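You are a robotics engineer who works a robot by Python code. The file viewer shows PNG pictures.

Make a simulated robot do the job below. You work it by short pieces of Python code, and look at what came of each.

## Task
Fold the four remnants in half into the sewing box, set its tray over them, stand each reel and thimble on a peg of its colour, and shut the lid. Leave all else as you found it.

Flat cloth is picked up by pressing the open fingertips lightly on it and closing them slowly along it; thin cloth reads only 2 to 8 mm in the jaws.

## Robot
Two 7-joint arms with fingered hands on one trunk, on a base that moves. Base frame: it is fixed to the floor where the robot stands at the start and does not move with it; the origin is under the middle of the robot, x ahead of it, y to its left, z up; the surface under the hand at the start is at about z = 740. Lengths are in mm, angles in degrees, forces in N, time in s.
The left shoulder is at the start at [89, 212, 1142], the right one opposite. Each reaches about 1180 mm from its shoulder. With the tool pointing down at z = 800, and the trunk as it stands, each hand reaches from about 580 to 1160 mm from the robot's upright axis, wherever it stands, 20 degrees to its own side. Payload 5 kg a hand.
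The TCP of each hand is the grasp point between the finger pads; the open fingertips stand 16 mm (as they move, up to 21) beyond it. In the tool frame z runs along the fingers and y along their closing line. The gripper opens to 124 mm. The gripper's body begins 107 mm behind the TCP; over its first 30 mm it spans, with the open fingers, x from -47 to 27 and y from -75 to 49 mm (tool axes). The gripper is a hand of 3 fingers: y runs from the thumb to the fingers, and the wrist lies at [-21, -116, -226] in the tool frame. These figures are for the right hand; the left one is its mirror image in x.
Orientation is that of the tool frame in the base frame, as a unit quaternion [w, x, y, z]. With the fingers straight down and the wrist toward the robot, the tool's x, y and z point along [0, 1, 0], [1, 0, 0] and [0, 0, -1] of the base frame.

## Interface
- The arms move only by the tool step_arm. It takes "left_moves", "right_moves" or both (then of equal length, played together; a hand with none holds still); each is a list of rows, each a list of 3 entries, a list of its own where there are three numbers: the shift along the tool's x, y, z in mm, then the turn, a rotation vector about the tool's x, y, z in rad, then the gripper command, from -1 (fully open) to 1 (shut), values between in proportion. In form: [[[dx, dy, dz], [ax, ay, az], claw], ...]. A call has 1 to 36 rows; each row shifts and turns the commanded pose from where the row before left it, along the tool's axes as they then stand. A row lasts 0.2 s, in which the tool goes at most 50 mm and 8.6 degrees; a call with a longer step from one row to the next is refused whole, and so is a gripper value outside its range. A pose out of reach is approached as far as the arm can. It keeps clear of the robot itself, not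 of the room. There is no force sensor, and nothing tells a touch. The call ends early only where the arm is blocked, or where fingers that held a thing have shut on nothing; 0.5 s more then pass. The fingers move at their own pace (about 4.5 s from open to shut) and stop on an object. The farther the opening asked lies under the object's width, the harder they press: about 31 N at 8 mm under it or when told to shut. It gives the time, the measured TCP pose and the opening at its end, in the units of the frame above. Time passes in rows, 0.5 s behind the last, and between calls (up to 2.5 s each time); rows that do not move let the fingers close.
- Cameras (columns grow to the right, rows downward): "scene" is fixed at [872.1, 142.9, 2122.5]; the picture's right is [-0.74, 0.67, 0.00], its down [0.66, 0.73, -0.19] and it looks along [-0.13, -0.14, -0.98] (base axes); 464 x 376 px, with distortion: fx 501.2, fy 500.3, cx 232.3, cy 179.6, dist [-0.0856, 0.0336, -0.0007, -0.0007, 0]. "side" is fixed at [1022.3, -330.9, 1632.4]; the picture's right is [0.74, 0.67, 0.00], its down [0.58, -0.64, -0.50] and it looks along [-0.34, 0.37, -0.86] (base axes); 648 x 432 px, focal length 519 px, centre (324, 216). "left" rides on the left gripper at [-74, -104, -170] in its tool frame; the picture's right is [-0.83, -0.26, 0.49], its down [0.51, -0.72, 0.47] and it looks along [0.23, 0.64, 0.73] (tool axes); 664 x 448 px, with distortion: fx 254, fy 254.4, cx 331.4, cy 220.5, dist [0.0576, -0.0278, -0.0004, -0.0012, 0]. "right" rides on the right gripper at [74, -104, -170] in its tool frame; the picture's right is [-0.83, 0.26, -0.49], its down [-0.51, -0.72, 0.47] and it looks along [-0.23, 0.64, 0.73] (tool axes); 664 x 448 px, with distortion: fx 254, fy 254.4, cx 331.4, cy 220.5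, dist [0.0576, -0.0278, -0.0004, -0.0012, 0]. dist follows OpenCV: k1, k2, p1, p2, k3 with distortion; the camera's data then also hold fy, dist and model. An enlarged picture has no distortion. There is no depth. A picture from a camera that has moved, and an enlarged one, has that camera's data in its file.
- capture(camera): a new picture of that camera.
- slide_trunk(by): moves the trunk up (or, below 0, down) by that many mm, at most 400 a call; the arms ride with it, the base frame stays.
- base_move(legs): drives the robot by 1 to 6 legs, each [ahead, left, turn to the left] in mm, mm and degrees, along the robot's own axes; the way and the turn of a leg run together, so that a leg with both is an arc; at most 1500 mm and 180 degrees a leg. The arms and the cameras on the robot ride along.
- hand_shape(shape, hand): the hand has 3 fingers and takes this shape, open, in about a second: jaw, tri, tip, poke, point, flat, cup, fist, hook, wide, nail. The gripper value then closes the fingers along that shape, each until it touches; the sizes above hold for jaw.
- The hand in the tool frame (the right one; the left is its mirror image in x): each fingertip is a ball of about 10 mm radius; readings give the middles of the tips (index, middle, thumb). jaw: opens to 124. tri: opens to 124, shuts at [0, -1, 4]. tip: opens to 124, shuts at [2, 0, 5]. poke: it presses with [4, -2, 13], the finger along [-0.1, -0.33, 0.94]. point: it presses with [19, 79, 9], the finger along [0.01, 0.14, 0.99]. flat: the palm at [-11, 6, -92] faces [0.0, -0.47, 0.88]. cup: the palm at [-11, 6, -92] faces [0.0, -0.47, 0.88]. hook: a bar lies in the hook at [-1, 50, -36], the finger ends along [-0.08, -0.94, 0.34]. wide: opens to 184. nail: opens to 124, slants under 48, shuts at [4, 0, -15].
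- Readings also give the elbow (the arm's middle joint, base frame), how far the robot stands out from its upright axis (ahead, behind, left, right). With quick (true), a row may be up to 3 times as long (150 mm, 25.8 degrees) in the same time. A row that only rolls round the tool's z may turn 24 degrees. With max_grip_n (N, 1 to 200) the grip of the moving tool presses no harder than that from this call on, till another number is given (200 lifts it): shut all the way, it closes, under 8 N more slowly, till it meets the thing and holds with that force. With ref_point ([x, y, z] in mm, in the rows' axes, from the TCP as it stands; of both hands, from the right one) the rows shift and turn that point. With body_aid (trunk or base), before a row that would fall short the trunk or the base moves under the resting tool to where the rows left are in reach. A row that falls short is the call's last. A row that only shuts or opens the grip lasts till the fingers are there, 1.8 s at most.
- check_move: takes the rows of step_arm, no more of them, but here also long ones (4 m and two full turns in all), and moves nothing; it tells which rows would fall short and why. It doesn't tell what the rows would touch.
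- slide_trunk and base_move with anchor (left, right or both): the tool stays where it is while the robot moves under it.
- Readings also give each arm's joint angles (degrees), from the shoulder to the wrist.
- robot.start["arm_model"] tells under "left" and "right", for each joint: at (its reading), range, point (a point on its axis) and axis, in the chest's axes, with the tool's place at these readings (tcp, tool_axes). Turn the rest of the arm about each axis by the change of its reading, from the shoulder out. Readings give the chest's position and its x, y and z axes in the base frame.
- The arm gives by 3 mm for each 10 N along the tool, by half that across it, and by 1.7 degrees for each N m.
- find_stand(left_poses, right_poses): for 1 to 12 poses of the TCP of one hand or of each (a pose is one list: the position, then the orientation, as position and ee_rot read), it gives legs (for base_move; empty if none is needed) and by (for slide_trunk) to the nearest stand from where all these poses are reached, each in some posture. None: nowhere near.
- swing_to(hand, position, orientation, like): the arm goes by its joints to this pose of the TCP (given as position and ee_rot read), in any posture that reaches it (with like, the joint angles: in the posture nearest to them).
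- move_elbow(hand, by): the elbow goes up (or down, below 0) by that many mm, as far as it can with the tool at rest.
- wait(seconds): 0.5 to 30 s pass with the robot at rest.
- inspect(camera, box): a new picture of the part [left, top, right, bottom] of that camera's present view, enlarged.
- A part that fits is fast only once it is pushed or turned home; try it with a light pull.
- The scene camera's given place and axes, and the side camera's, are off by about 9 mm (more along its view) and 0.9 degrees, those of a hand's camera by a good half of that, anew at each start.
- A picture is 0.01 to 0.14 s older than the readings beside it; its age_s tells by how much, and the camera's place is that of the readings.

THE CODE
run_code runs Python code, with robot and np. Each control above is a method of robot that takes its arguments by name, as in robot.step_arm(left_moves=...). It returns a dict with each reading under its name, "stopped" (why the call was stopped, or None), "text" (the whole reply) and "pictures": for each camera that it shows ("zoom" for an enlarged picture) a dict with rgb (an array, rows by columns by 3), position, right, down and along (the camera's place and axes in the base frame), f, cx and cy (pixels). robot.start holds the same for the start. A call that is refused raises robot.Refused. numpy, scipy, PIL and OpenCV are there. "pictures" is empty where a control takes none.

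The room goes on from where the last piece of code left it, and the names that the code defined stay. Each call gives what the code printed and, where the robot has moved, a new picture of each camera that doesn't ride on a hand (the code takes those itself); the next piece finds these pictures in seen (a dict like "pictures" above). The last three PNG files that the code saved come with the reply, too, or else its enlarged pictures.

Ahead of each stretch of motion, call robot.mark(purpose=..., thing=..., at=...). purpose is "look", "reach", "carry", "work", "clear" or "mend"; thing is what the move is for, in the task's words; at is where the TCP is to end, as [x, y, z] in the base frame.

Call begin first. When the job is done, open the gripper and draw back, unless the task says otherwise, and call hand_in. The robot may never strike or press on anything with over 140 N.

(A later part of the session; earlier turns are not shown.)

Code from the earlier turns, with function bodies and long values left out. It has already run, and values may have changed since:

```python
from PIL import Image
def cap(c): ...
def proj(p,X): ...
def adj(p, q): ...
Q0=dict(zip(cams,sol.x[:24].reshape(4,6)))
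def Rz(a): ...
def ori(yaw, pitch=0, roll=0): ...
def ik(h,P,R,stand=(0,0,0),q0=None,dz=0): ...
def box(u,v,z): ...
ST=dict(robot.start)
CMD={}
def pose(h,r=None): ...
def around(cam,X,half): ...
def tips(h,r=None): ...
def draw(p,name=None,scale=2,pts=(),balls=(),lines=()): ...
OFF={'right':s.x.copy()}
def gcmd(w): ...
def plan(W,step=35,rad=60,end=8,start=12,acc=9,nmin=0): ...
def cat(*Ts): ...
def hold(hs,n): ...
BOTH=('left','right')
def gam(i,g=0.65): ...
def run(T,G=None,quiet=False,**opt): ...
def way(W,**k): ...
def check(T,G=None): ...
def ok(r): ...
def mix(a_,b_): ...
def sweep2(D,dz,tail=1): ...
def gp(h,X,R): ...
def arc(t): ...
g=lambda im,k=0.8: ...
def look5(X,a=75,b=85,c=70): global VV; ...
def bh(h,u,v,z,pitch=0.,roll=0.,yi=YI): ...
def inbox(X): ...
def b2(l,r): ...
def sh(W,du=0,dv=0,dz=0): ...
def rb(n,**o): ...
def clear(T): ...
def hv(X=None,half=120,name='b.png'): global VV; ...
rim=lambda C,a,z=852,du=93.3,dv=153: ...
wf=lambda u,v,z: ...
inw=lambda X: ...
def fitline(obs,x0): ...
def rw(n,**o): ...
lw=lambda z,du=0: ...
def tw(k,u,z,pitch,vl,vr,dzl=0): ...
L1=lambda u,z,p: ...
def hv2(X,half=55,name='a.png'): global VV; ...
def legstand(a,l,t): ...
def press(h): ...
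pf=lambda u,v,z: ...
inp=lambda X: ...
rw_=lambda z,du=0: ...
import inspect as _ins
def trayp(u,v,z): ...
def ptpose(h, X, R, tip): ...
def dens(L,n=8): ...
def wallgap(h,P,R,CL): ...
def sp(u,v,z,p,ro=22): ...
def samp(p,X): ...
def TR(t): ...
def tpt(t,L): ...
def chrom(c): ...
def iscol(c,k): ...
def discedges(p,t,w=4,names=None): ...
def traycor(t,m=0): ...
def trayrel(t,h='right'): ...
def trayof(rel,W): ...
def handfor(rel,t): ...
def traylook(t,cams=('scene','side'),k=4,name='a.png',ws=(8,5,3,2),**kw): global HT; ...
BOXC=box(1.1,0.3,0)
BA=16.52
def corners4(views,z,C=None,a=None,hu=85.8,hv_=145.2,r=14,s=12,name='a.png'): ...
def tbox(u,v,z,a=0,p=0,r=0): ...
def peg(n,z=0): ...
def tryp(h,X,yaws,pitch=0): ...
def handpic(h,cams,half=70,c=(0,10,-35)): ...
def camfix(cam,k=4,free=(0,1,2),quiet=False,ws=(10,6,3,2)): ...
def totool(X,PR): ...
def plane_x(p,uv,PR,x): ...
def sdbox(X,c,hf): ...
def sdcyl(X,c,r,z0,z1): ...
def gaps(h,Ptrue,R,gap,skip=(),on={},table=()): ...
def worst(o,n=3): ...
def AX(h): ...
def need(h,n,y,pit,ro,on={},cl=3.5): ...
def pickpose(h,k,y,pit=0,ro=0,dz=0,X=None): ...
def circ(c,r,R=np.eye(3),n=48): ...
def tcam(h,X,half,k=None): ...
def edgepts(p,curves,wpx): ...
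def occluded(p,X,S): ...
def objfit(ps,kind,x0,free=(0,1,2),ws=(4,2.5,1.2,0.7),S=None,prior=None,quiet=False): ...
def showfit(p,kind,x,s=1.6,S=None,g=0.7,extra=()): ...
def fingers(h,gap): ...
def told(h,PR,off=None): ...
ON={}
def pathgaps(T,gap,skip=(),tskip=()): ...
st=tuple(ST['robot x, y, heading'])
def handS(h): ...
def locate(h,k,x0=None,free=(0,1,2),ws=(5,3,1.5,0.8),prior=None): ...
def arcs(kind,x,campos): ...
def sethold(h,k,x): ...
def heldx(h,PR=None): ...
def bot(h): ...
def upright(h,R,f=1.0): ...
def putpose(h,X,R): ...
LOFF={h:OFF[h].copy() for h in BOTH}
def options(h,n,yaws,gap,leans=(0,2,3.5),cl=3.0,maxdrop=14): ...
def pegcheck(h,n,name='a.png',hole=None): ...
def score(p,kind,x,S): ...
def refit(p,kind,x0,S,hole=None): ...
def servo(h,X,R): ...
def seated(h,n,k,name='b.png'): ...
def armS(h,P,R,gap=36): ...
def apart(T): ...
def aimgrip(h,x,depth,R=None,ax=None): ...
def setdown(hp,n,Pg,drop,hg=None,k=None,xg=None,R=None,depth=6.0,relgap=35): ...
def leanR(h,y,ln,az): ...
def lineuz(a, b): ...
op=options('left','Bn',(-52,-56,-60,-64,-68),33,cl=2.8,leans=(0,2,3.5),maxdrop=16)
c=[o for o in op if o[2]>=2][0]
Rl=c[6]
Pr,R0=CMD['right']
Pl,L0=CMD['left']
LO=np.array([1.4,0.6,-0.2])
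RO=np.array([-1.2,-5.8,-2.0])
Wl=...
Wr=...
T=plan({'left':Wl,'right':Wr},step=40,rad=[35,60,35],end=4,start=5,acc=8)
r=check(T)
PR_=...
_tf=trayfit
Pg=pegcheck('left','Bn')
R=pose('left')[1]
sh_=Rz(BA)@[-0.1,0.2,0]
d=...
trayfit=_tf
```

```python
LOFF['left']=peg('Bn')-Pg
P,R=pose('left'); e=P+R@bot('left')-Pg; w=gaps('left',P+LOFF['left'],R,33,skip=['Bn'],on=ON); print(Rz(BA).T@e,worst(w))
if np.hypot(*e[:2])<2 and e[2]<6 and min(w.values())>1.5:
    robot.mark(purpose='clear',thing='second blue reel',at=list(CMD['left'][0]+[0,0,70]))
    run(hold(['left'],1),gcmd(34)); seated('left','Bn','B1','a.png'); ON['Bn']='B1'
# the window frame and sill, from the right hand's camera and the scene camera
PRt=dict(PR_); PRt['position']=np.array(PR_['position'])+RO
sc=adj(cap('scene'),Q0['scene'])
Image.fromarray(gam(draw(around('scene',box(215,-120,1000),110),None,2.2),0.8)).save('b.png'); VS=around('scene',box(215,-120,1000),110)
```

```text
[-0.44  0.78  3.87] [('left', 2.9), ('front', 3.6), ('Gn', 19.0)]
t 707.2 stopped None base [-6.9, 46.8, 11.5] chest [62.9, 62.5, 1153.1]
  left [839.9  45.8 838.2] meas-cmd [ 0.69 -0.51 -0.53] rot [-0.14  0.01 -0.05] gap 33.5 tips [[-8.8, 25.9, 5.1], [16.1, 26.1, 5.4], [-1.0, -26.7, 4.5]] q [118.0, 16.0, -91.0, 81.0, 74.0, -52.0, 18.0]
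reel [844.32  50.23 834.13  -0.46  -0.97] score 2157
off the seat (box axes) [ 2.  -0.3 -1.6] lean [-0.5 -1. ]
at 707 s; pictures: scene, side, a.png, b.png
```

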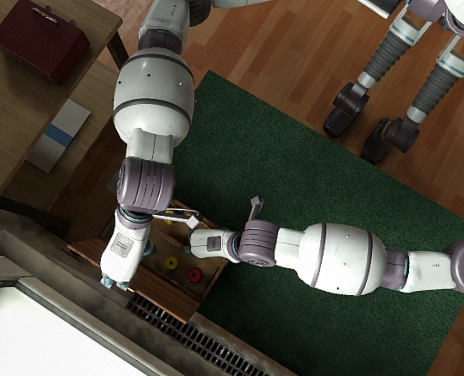

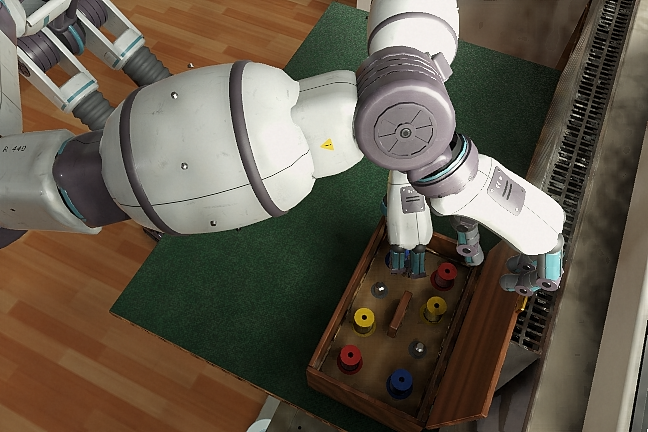

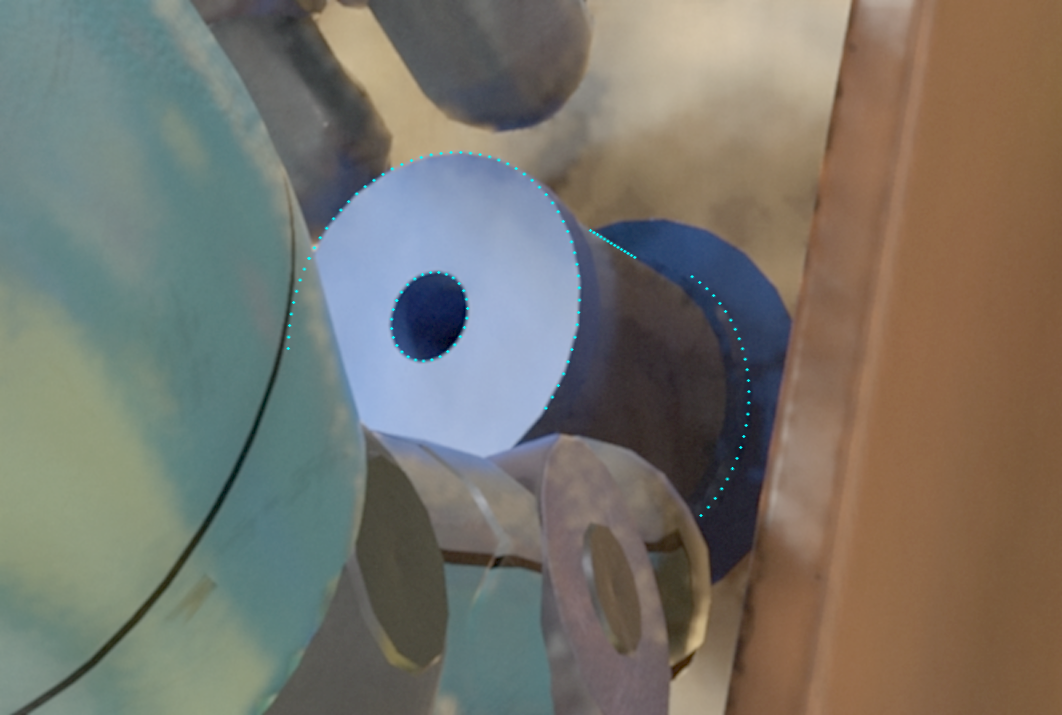

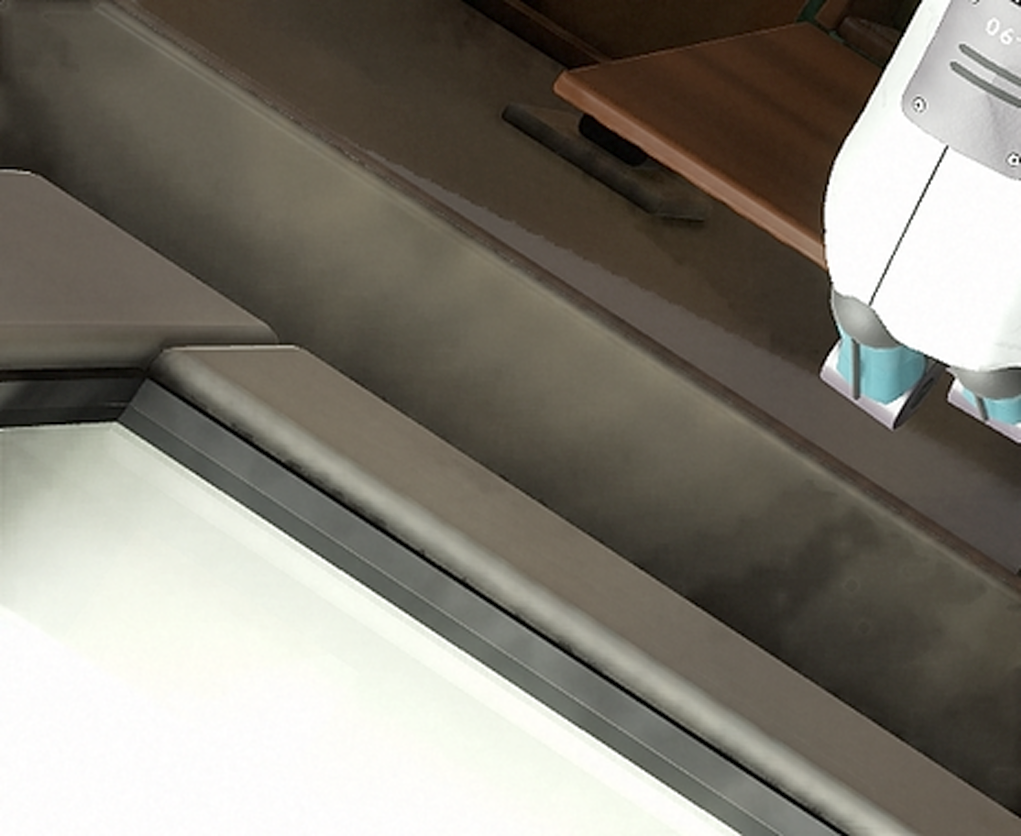

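```python
print(pose('left'),pose('right'))
```

```text
(array([839.9,  45.8, 838.2]), array([[ 0.64,  0.77, -0.  ],
       [ 0.77, -0.64,  0.03],
       [ 0.02, -0.02, -1.  ]])) (array([ 990.4,   -4.5, 1096.3]), array([[-0.28,  0.95,  0.09],
       [ 0.96,  0.28,  0.03],
       [-0.  ,  0.1 , -1.  ]]))
at 707 s; pictures: none, as the robot has not moved
```

```python
P,R=CMD['left']
W=[(P+[0,0,85],R),(box(-120,200,950),R),(box(-200,300,950),R)]
T=plan({'left':[W[0],W[2]]},step=40,rad=25)
pathgaps(T,33)
r=check(T); print(apart(T) if False else '')
print(inbox(P))
print(np.array([inbox(p) for p,_ in T['left']]).round(0))
```

```text
left Bn:2 Bn:15 front:34 left:58 front:60 front:63 left:73 left:93 left:112 left:130 left:145 left:156 left:162
13 rows: every row is in reach


[-47.33  96.9  838.73]
[[ -47.   97.  849.]
 [ -47.   97.  867.]
 [ -47.   97.  893.]
 [ -55.  107.  923.]
 [ -78.  138.  929.]
 [-101.  168.  933.]
 [-124.  199.  937.]
 [-145.  227.  941.]
 [-163.  251.  944.]
 [-178.  270.  946.]
 [-188.  285.  948.]
 [-196.  295.  949.]
 [-200.  300.  950.]]
at 707 s; pictures: scene, side
```

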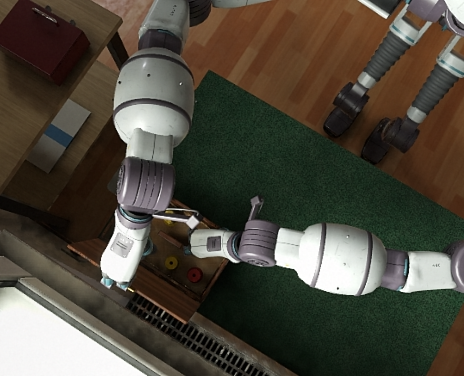

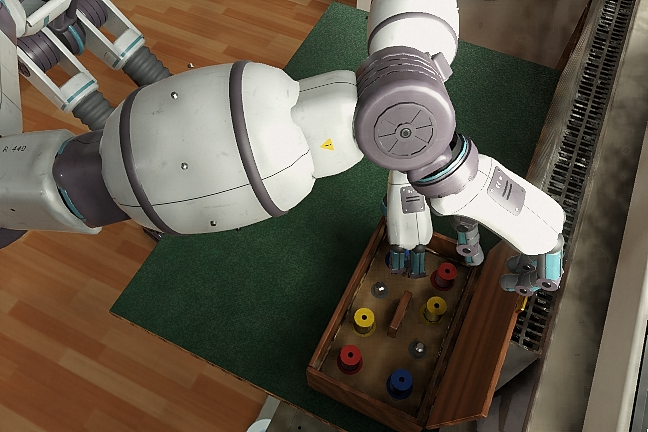

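```python
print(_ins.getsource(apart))
T2=dict(T); T2['right']=[CMD['right']]*len(T['left'])
print(apart(T2))
print({k:v for k,v in ST.items() if 'elbow' in k})
```

```text
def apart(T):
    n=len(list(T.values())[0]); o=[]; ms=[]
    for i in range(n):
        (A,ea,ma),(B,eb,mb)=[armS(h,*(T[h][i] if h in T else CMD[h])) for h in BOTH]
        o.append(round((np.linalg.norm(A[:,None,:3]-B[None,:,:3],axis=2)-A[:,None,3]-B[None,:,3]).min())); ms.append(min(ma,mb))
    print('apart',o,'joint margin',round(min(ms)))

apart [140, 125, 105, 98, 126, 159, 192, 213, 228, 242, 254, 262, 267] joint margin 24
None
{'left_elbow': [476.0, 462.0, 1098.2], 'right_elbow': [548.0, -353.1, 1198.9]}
at 707 s; pictures: none, as the robot has not moved
```

```python
robot.mark(purpose='clear',thing='blue reel',at=[float(x) for x in box(-200,300,950)])
r=run(T)
p=around('side',peg('Bn',20),60)
showfit(p,'reel',np.r_[peg('Bn',37.8),0,0])
```

```text
t 710.2 stopped None base [-7.0, 46.8, 11.5] chest [62.5, 62.8, 1153.9]
  left [635.3 196.9 949.2] meas-cmd [ 0.21 -0.71 -0.8 ] rot [-0.14  0.01 -0.05] gap 35.1 tips [[-8.0, 25.6, 5.9], [16.2, 27.4, 5.1], [0.2, -28.2, 2.8]] q [125.0, 46.0, -88.0, 120.0, 76.0, -61.0, 27.0]
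at 710 s; pictures: scene, side, 1942_zoom.png
```

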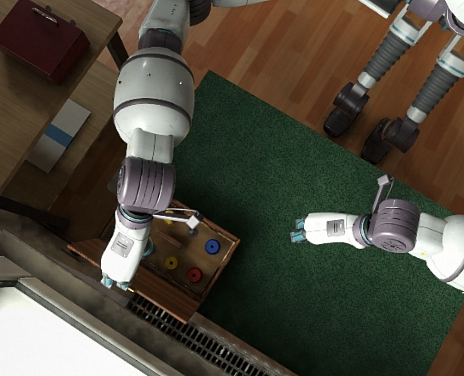

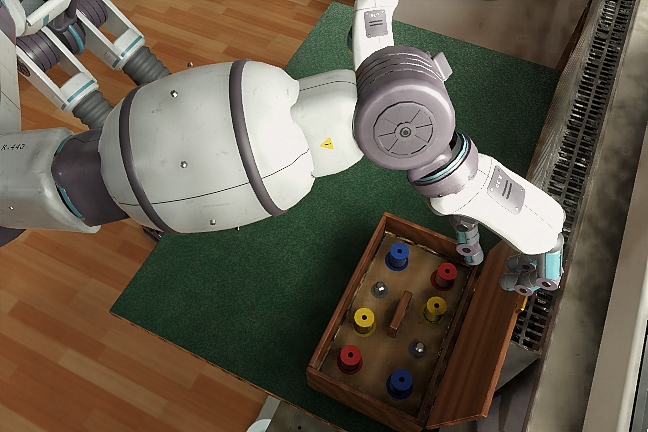

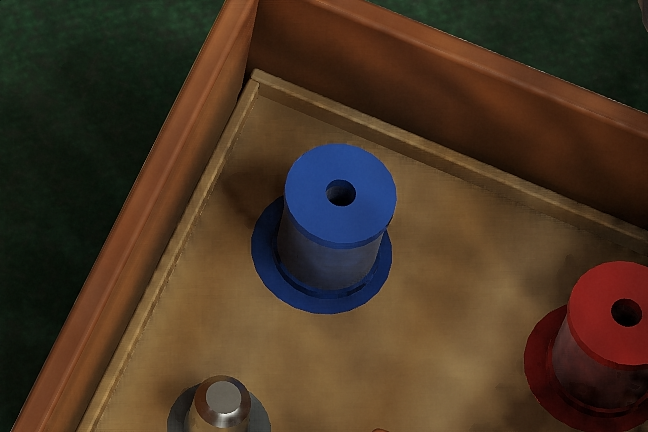

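```python
Image.fromarray(showfit(p,'reel',np.r_[peg('Bn',37.8),0,0])).save('a.png')
tab=[box(130,-24,1043),box(132.7,-24,1056),box(132.7,24,1056),box(130,24,1043)]
pr=around('right',box(140,0,1040),110)
ps=around('side',box(150,0,1040),130)
Image.fromarray(gam(draw(pr,None,1.6,lines=[tab]),0.7)).save('b.png')
Image.fromarray(gam(draw(ps,None,1.6,lines=[tab]),0.7)).save('c.png')
print(lineuz((PRt,(400/1.8,225/1.8)),(VS,(600/2.2,540/2.2))),lineuz((PRt,(520/1.8,127/1.8)),(VS,(500/2.2,597/2.2))),lineuz((PRt,(300/1.8,245/1.8)),(VS,(700/2.2,400/2.2))))
```

```text
[ 220.1 1053.6] [ 222.4 1156.5] [ 181.6 1025.5]
at 710 s; pictures: a.png, b.png, c.png
```

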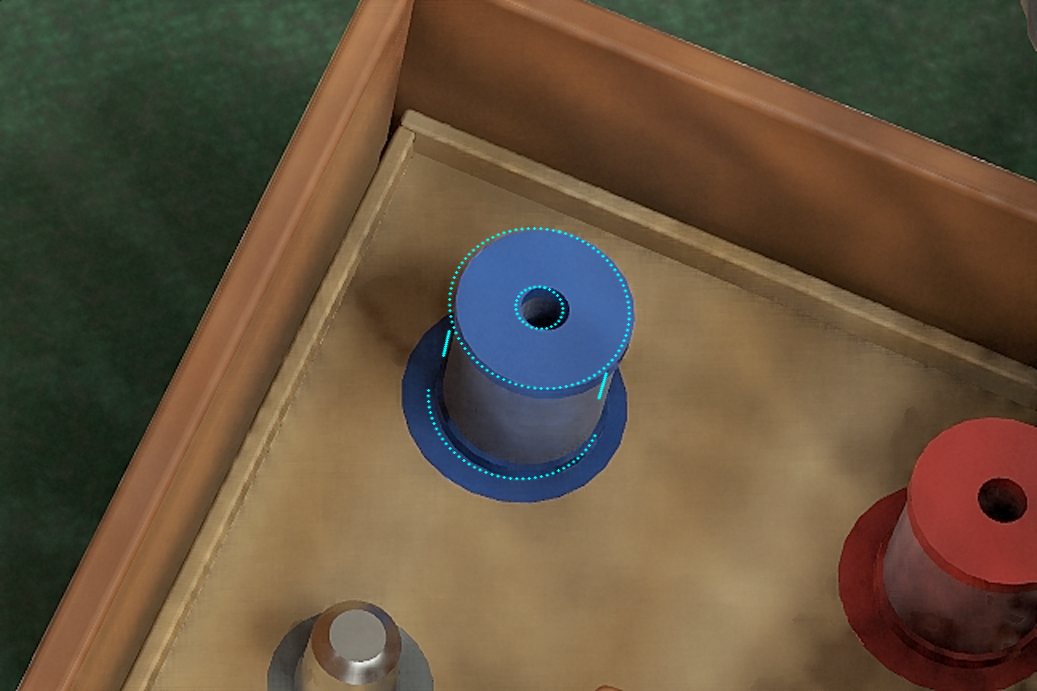

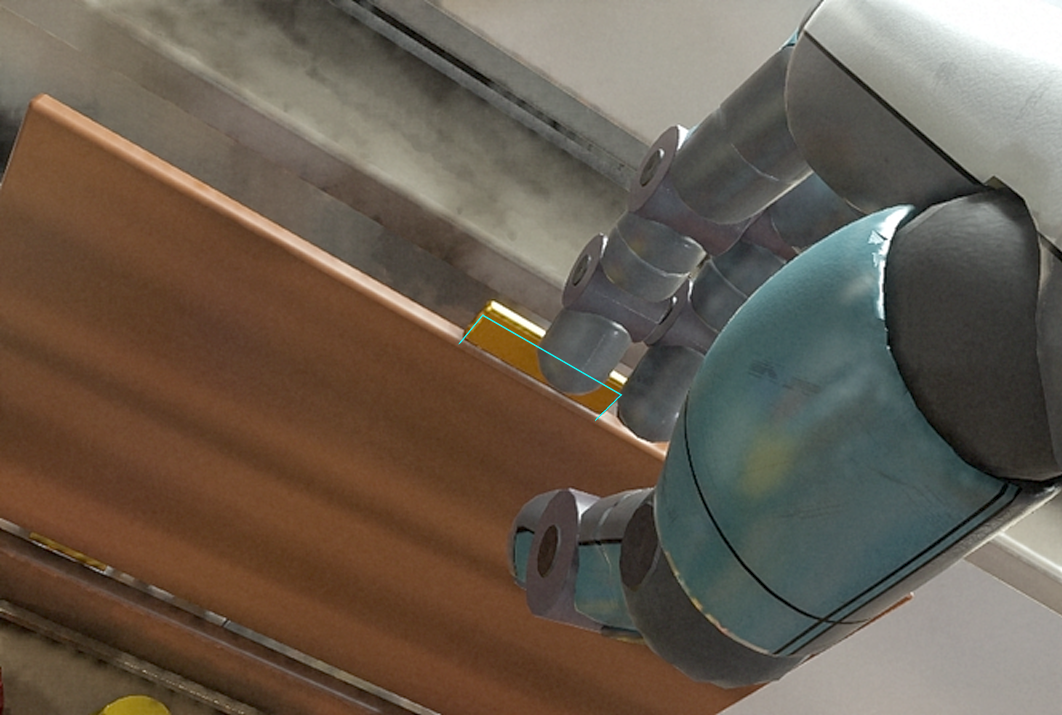

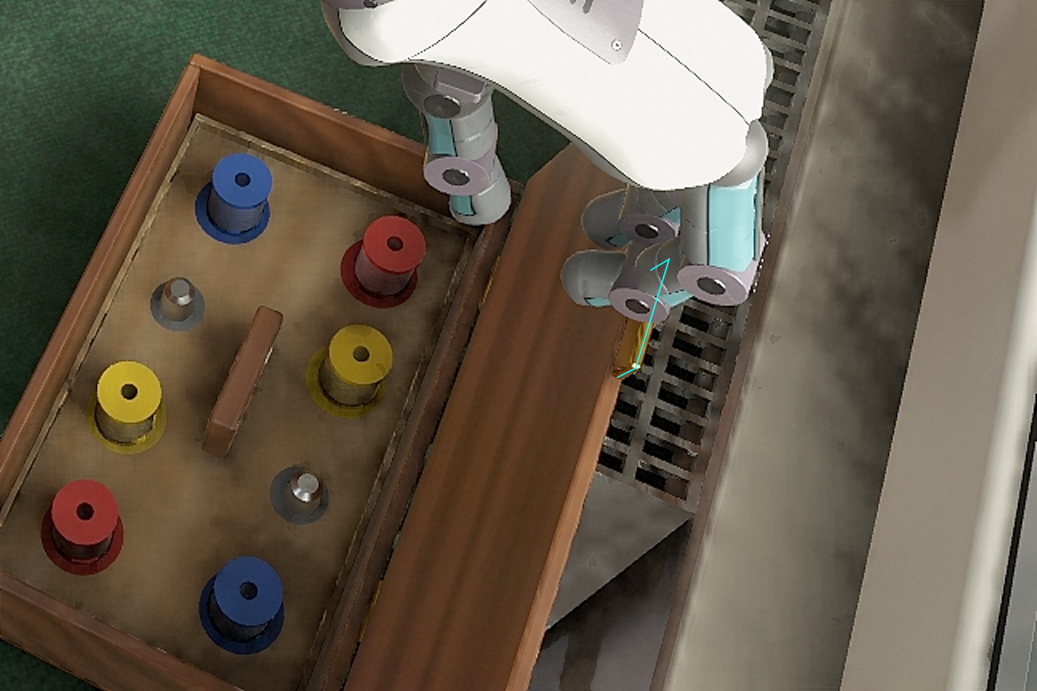

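```python
print(OFF['right'],RO)
OFF['right']=np.array(RO,float)
HG=np.array([97.,855.])
def lidpt(th,r,n,v=0):
    t=np.radians(th); u,z=HG+r*np.array([-np.cos(t),np.sin(t)])+n*np.array([np.sin(t),np.cos(t)]); return box(u,v,z)
def lidpose(th,r,n,p,v=4): return ptpose('right',lidpt(th,r,n,v),ori(BA,p),(0,-0.5,4))
def pit(th): return np.interp(th,[0,10,100],[58,56,10])
def rc(th): return np.interp(th,[0,12,60,100],[195,195,189,189])
def lidgap(P,R,gap,th):
    S=fingers('right',gap); X=((P+OFF['right']+S[:,:3]@R.T)-np.r_[BOXC[:2],0])@Rz(BA); r=S[:,3]; t=np.radians(th)
    D=X[:,[0,2]]-HG; Y=np.c_[D@[-np.cos(t),np.sin(t)],X[:,1],D@[np.sin(t),np.cos(t)]]
    d=np.minimum(sdbox(Y,np.array([96,0,1.5]),np.array([95,153,4.5])),sdbox(Y,np.array([198,0,1.5]),np.array([7.5,24,2.5])))-r
    th_=S[:,1]<0
    return dict(thumb=d[th_].min(),fing=d[~th_].min(),wall=(sdbox(X,np.array([0,0,796]),np.array([93.8,153.4,56]))-r).min(),table=(X[:,2]-r).min()-740,
                frame=(220-X[:,0]-r).min(),sill=(sdbox(X,np.array([280,0,1015]),np.array([104,900,18]))-r).min())
TR=plan({'right':[lidpose(100,240,0,9),lidpose(100,189,1.5,10)]},step=22,rad=30,end=6,start=10)
for P,R in TR['right']: print(inbox(P+OFF['right']).round(0),{k:round(v) for k,v in lidgap(P,R,25,100).items()})
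check(TR)
ths=np.arange(100,-1,-10); TS={'right':[lidpose(t,rc(t),1.5,pit(t)) for t in ths]}
for t,(P,R) in zip(ths,TS['right']): print(t,inbox(P+OFF['right']).round(0),{k:round(v,1) for k,v in lidgap(P,R,15,t).items()})
TA=cat(TR,TS); check(TA); apart(TA)
```

```text
[-0.2 -5.3 -1.6] [-1.2 -5.8 -2. ]
[  87.    1. 1096.] {'thumb': 66, 'fing': 33, 'wall': 229, 'table': 341, 'frame': 71, 'sill': 79}
[ 103.    2. 1096.] {'thumb': 51, 'fing': 27, 'wall': 228, 'table': 340, 'frame': 56, 'sill': 69}
[ 123.    3. 1093.] {'thumb': 33, 'fing': 25, 'wall': 225, 'table': 337, 'frame': 36, 'sill': 56}
[ 134.    4. 1078.] {'thumb': 14, 'fing': 18, 'wall': 210, 'table': 321, 'frame': 26, 'sill': 37}
[ 134.    4. 1061.] {'thumb': 10, 'fing': 9, 'wall': 193, 'table': 305, 'frame': 27, 'sill': 24}
[ 132.    4. 1050.] {'thumb': 8, 'fing': 8, 'wall': 182, 'table': 294, 'frame': 29, 'sill': 17}
[ 131.    4. 1045.] {'thumb': 7, 'fing': 7, 'wall': 177, 'table': 288, 'frame': 30, 'sill': 13}
7 rows: every row is in reach

100 [ 131.    4. 1045.] {'thumb': np.float64(2.9), 'fing': np.float64(1.5), 'wall': np.float64(177.6), 'table': np.float64(288.6), 'frame': np.float64(33.2), 'sill': np.float64(16.6)}
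90 [  98.    4. 1048.] {'thumb': np.float64(3.3), 'fing': np.float64(1.6), 'wall': np.float64(178.1), 'table': np.float64(290.1), 'frame': np.float64(70.7), 'sill': np.float64(46.0)}
80 [  65.    4. 1045.] {'thumb': np.float64(3.6), 'fing': np.float64(1.8), 'wall': np.float64(173.9), 'table': np.float64(285.9), 'frame': np.float64(108.6), 'sill': np.float64(77.2)}
70 [  33.    4. 1037.] {'thumb': np.float64(3.7), 'fing': np.float64(1.9), 'wall': np.float64(164.1), 'table': np.float64(276.1), 'frame': np.float64(145.8), 'sill': np.float64(108.2)}
60 [   2.    4. 1023.] {'thumb': np.float64(3.7), 'fing': np.float64(1.9), 'wall': np.float64(149.0), 'table': np.float64(261.0), 'frame': np.float64(181.2), 'sill': np.float64(138.5)}
50 [ -26.    4. 1005.] {'thumb': np.float64(3.7), 'fing': np.float64(1.7), 'wall': np.float64(129.8), 'table': np.float64(241.8), 'frame': np.float64(212.3), 'sill': np.float64(168.3)}
40 [-51.   4. 983.] {'thumb': np.float64(4.0), 'fing': np.float64(1.5), 'wall': np.float64(106.0), 'table': np.float64(218.0), 'frame': np.float64(239.6), 'sill': np.float64(195.6)}
30 [-72.   4. 956.] {'thumb': np.float64(4.8), 'fing': np.float64(1.1), 'wall': np.float64(78.2), 'table': np.float64(190.2), 'frame': np.float64(262.8), 'sill': np.float64(219.1)}
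20 [-88.   4. 926.] {'thumb': np.float64(4.4), 'fing': np.float64(0.6), 'wall': np.float64(47.3), 'table': np.float64(159.2), 'frame': np.float64(281.4), 'sill': np.float64(240.7)}
10 [-98.   4. 893.] {'thumb': np.float64(3.8), 'fing': np.float64(0.1), 'wall': np.float64(16.6), 'table': np.float64(125.7), 'frame': np.float64(294.4), 'sill': np.float64(260.2)}
0 [-101.    4.  859.] {'thumb': np.float64(2.5), 'fing': np.float64(-1.1), 'wall': np.float64(4.6), 'table': np.float64(88.4), 'frame': np.float64(298.5), 'sill': np.float64(275.1)}
18 rows: every row is in reach

apart [269, 273, 277, 271, 261, 254, 251, 251, 223, 197, 170, 151, 141, 144, 154, 166, 183, 198] joint margin 21
at 710 s; pictures: scene, side
```

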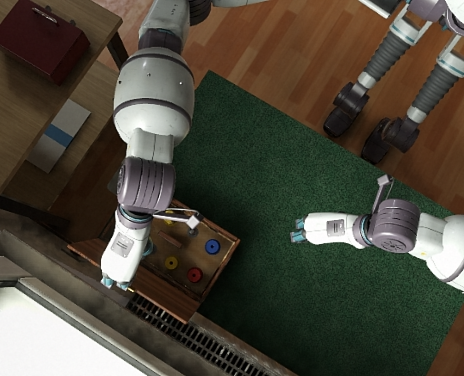

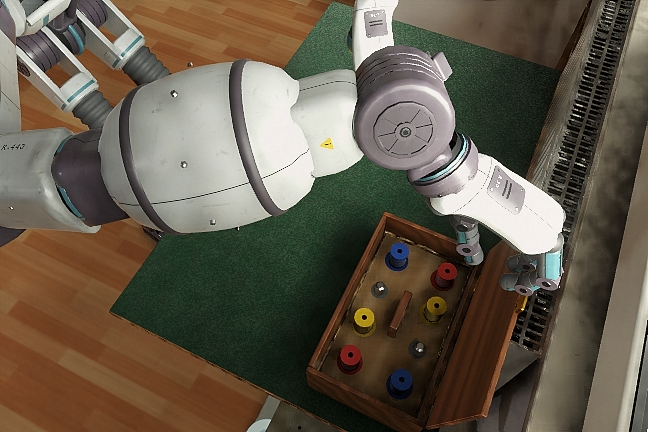

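```python
robot.mark(purpose='reach',thing='lid',at=[float(x) for x in TR['right'][-1][0]])
r=run(TR)
tab=[lidpt(100,191,-1,-24),lidpt(100,205.5,-1,-24),lidpt(100,205.5,-1,24),lidpt(100,191,-1,24)]
pr=around('right',box(131,0,1045),70)
ps=around('side',box(140,0,1045),80)
pc=around('scene',box(135,0,1045),80)
B=[(t+OFF['right'],10) for t in tips('right')]
Image.fromarray(gam(draw(pr,None,1.6,lines=[tab],balls=B),0.7)).save('a.png')
Image.fromarray(gam(draw(ps,None,1.6,lines=[tab],balls=B),0.7)).save('b.png')
Image.fromarray(gam(draw(pc,None,2,lines=[tab],balls=B),0.7)).save('c.png')
```

```text
t 712.0 stopped None base [-6.9, 46.8, 11.5] chest [63.2, 62.8, 1151.3]
  right [1040.5   15.4 1044.6] meas-cmd [ 2.61  1.62 -2.29] rot [-0.23  0.05  0.02] gap 26.3 tips [[8.9, 22.2, 6.0], [-16.5, 20.6, 5.5], [-0.2, -23.4, 2.7]] q [128.0, 38.0, -83.0, 71.0, 66.0, -59.0, 32.0]
at 712 s; pictures: scene, side, a.png, b.png, c.png
```

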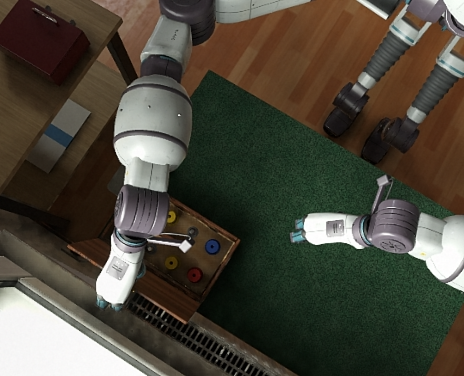

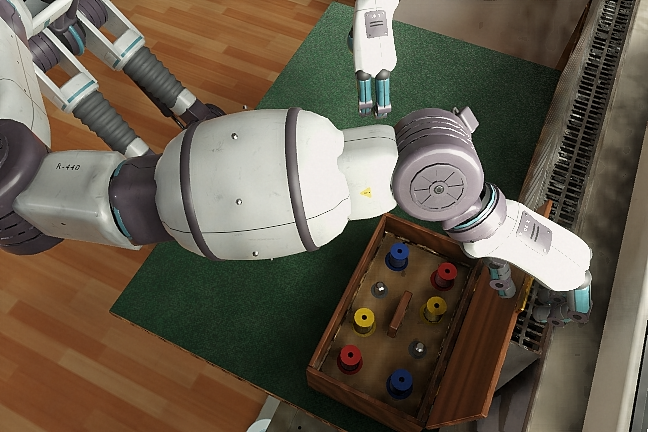

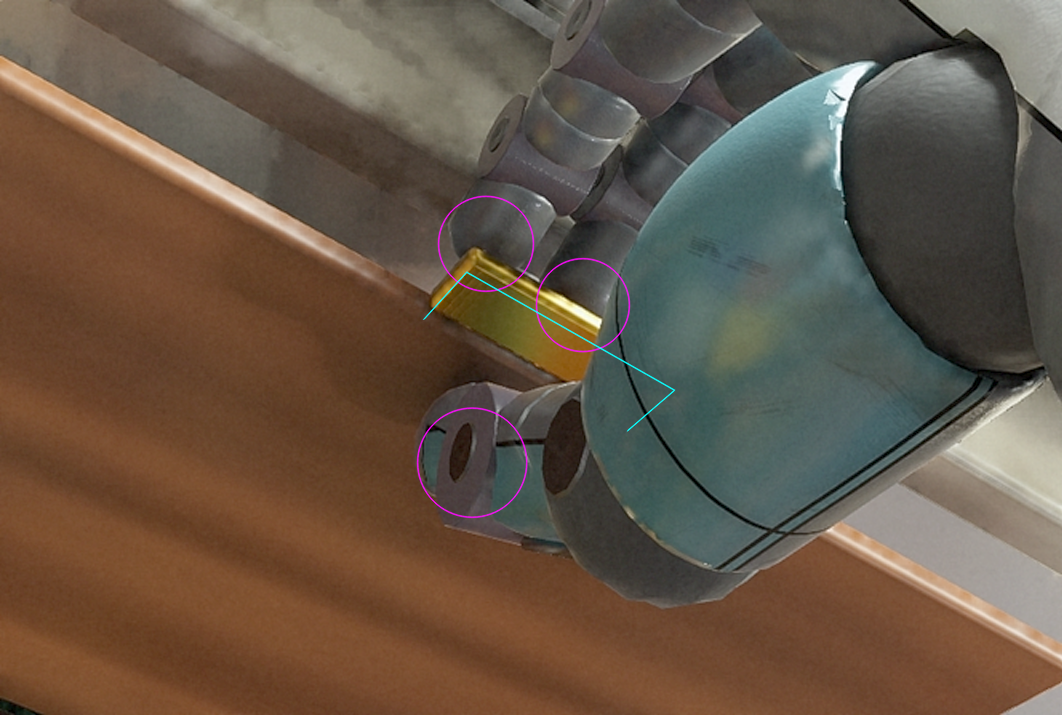

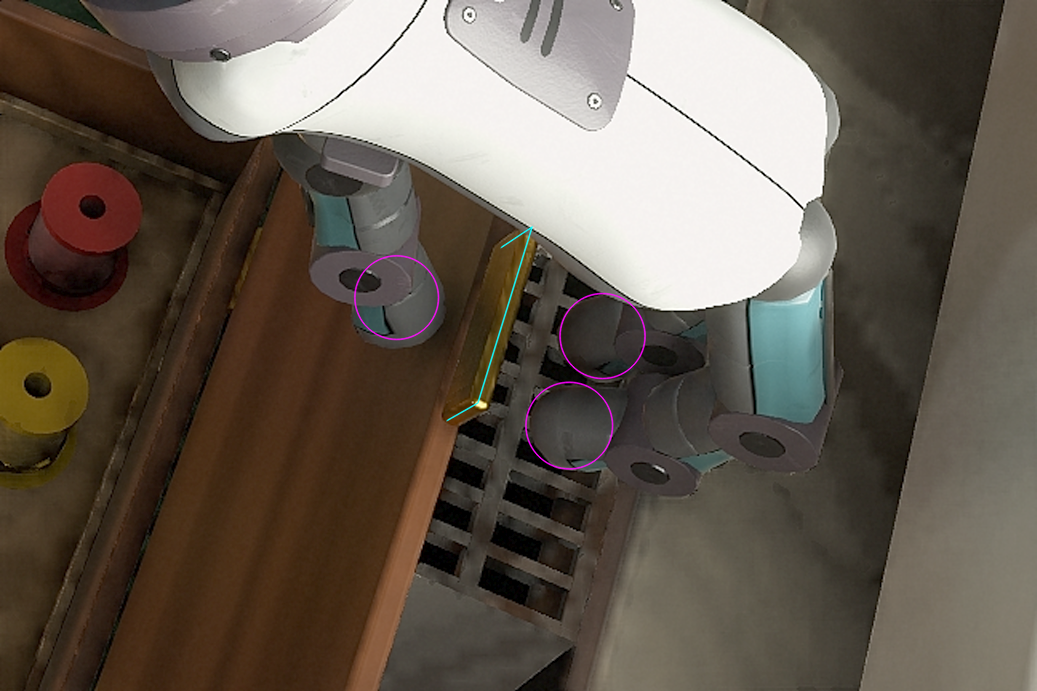

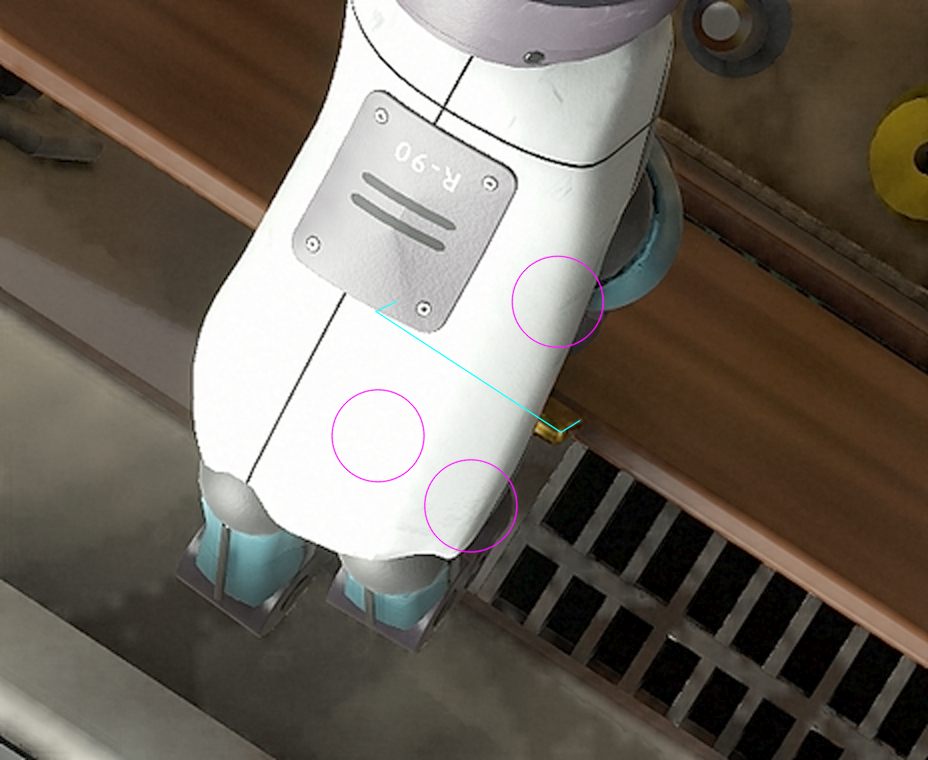

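```python
ths=np.arange(95,9,-5)
TS=plan({'right':[lidpose(t,rc(t),1.5,pit(t)) for t in ths]},step=24,rad=8,end=7,start=5,acc=5)
for P,R in TS['right']:
    M=inbox(P+OFF['right']+R@[0,-0.5,4]); d=M[[0,2]]-HG; print(np.degrees(np.arctan2(d[1],-d[0])).round(1),np.hypot(*d).round(1),end=' | ')
print(); r=check(TS)
for P,R in TS['right'][::4]+TS['right'][-1:]:
    q,e,m,pts=ik('right',P,R,st,q0=ST['right_joint angles']); print(np.round(q),np.round(pts[3]),round(m))
```

```text
99.1 188.9 | 96.3 188.8 | 92.3 188.8 | 86.9 188.8 | 80.2 188.8 | 73.4 188.8 | 66.6 188.8 | 59.8 189.0 | 53.0 189.8 | 46.2 190.6 | 39.5 191.5 | 32.8 192.3 | 26.7 193.0 | 21.6 193.7 | 17.5 194.2 | 14.2 194.5 | 11.9 194.7 | 10.4 195.0 | 
18 rows: every row is in reach

[124.  39. -77.  73.  62. -61.  32.] [ 562. -334. 1152.] 46
[122.  50. -79.  93.  51. -56.  47.] [ 519. -412. 1141.] 48
[110.  61. -75. 113.  25. -52.  66.] [ 453. -487. 1092.] 31
[ 90.  67. -69. 123. -10. -49.  87.] [ 394. -523. 1033.] 21
[ 77.  66. -65. 122. -32. -49.  99.] [ 369. -526.  990.] 22
[ 73.  65. -61. 122. -34. -48.  99.] [ 362. -524.  977.] 22
at 712 s; pictures: scene, side
```

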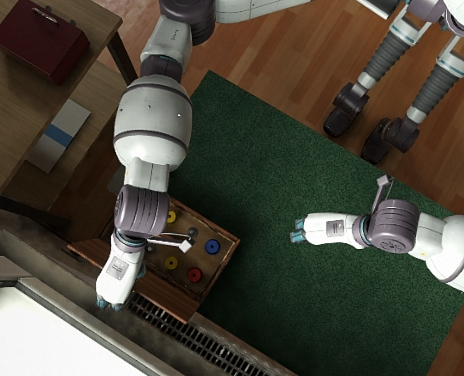

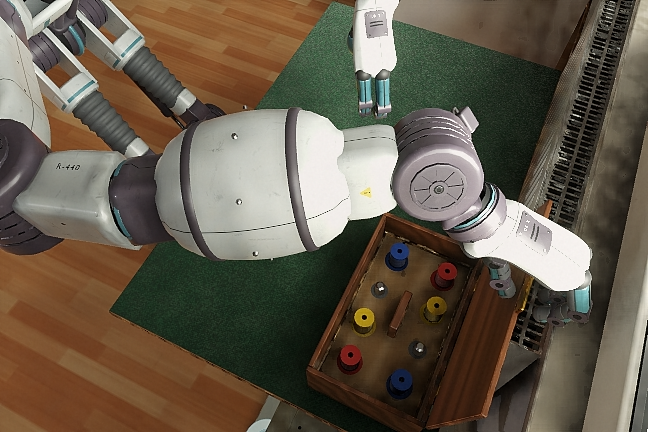

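```python
pl=adj(cap('left'),Q0['left'])
Image.fromarray(gam(draw(pl,None,1.6,balls=[(np.array([362,-524,977.]),80),(np.array([453,-487,1092.]),80)]),0.7)).save('a.png')
print(proj(pl,np.array([362,-524,977.])))
```

```text
[-10000. -10000.]
at 712 s; pictures: a.png
```

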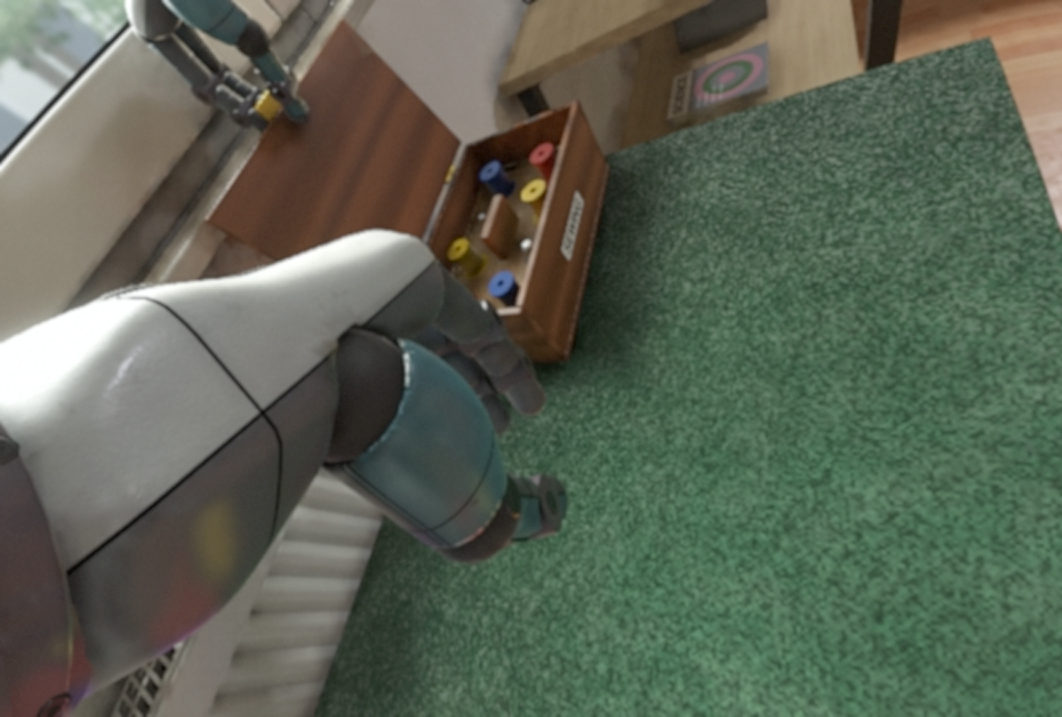

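```python
robot.mark(purpose='work',thing='lid',at=[float(x) for x in lidpose(0,195,1.5,58)[0]])
r=run(TS,{'right':gcmd(14.5)})
def lidlines(th):
    return [[lidpt(th,191,-1,-24),lidpt(th,205.5,-1,-24),lidpt(th,205.5,-1,24),lidpt(th,191,-1,24)],
            [lidpt(th,0,6,-153.4),lidpt(th,191,6,-153.4),lidpt(th,191,6,153.4),lidpt(th,0,6,153.4),lidpt(th,0,6,-153.4)],
            [box(93.8,-153.4,852),box(-93.8,-153.4,852),box(-93.8,153.4,852),box(93.8,153.4,852)]]
X=box(-100,0,875)
pr=around('right',X,70); pl=around('left',X,90); ps=around('side',box(-20,0,870),190)
B=[(t+OFF['right'],10) for t in tips('right')]
Image.fromarray(gam(draw(pr,None,1.6,lines=lidlines(10),balls=B),0.7)).save('a.png')
Image.fromarray(gam(draw(pl,None,1.6,lines=lidlines(10),balls=B),0.7)).save('b.png')
Image.fromarray(gam(draw(ps,None,1.6,lines=lidlines(10),balls=B),0.7)).save('c.png')
```

```text
t 716.0 stopped None base [-6.9, 46.8, 11.5] chest [63.0, 62.5, 1152.9]
  right [819.9 -50.6 893.8] meas-cmd [ 1.47  0.71 -1.19] rot [-0.1   0.11 -0.09] gap 12.2 tips [[8.4, 17.0, 4.5], [-15.5, 16.7, 5.4], [0.1, -18.1, 4.1]] q [88.0, 67.0, -78.0, 122.0, -35.0, -52.0, 106.0]
at 716 s; pictures: scene, side, a.png, b.png, c.png
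```

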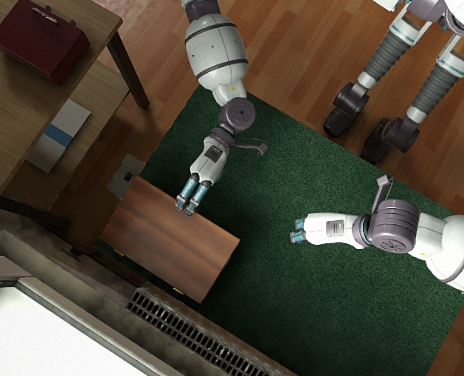

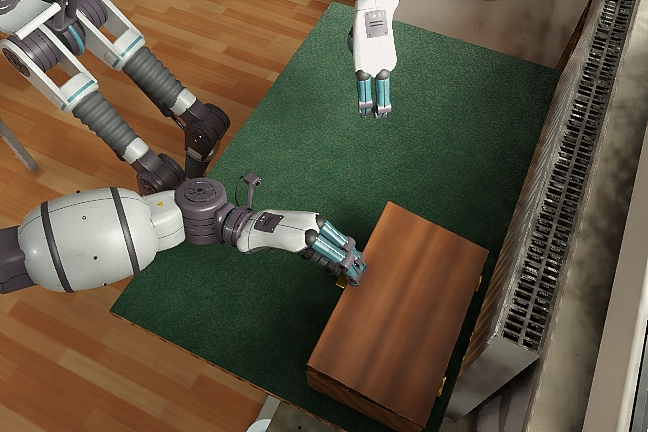

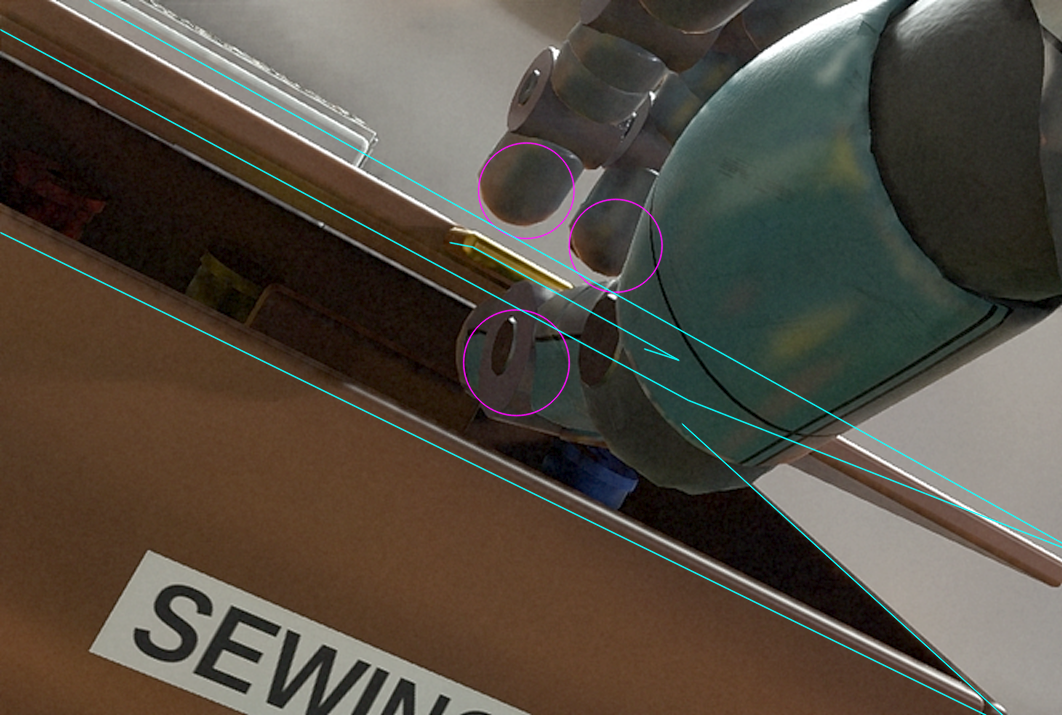

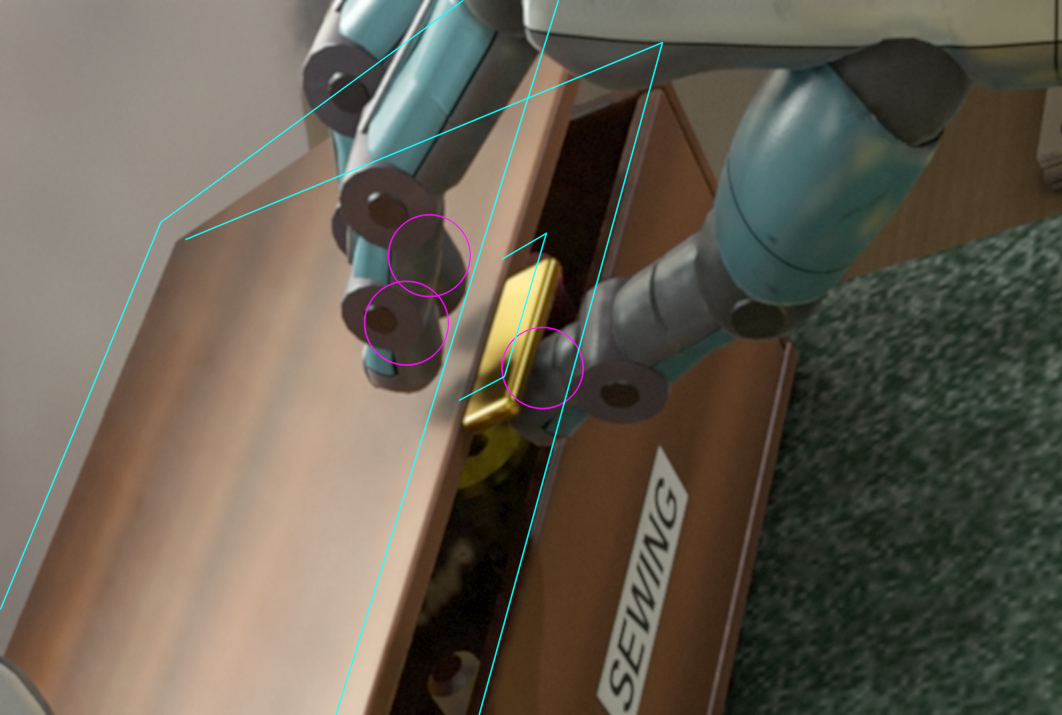

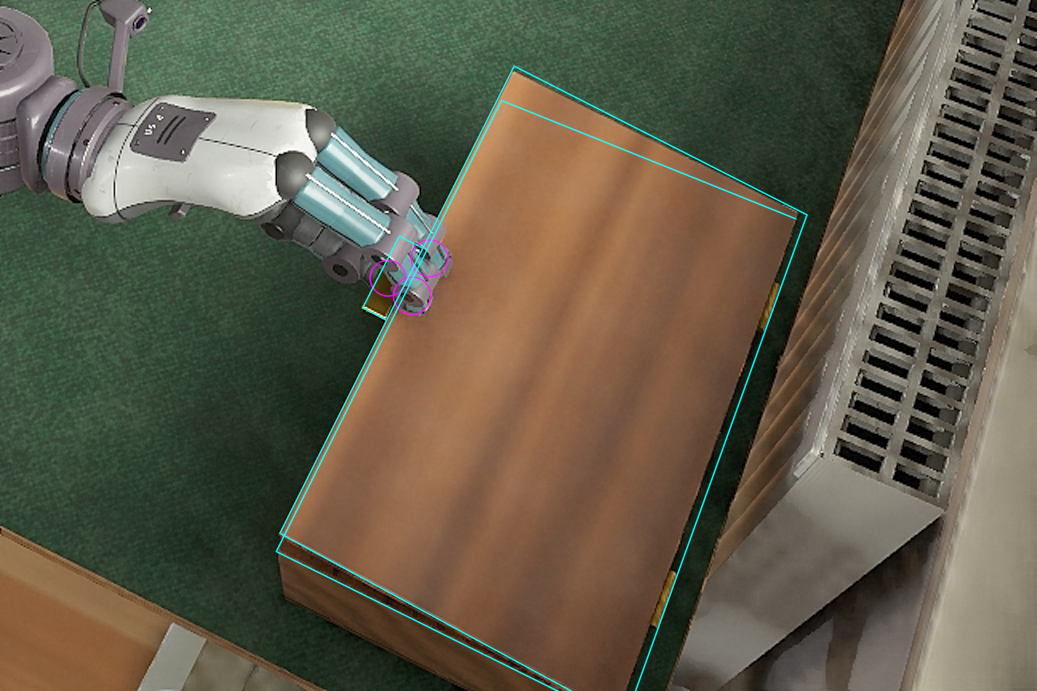

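```python
TE=plan({'right':[lidpose(5,197,1.2,57),lidpose(0,197,-0.5,58)]},step=9,rad=8,end=3,start=6,acc=4)
print([{k:round(float(v),1) for k,v in lidgap(P,R,15,0).items() if k in('wall','fing')} for P,R in TE['right']])
r=run(TE)
X=box(-100,0,860)
pr=around('right',X,70); pl=around('left',X,90); ps=around('side',box(-20,0,860),190)
B=[(t+OFF['right'],10) for t in tips('right')]
Image.fromarray(gam(draw(pr,None,1.6),0.7)).save('a.png')
Image.fromarray(gam(draw(pl,None,1.6),0.7)).save('b.png')
Image.fromarray(gam(draw(ps,None,1.6,lines=lidlines(0),balls=B),0.7)).save('c.png')
```

```text
[{'fing': 27.9, 'wall': 13.2}, {'fing': 20.4, 'wall': 8.7}, {'fing': 12.1, 'wall': 6.3}, {'fing': 4.6, 'wall': 6.4}, {'fing': -0.5, 'wall': 6.5}, {'fing': -3.1, 'wall': 5.9}]
t 717.4 stopped None base [-6.9, 46.8, 11.5] chest [62.5, 62.7, 1153.6]
  right [815.1 -52.4 858.5] meas-cmd [ 1.77  0.42 -0.54] rot [ 0.12  0.16 -0.17] gap 13.0 tips [[8.4, 17.0, 4.5], [-15.5, 16.7, 5.4], [0.1, -18.1, 4.1]] q [84.0, 66.0, -80.0, 119.0, -44.0, -53.0, 112.0]
at 717 s; pictures: scene, side, a.png, b.png, c.png
```

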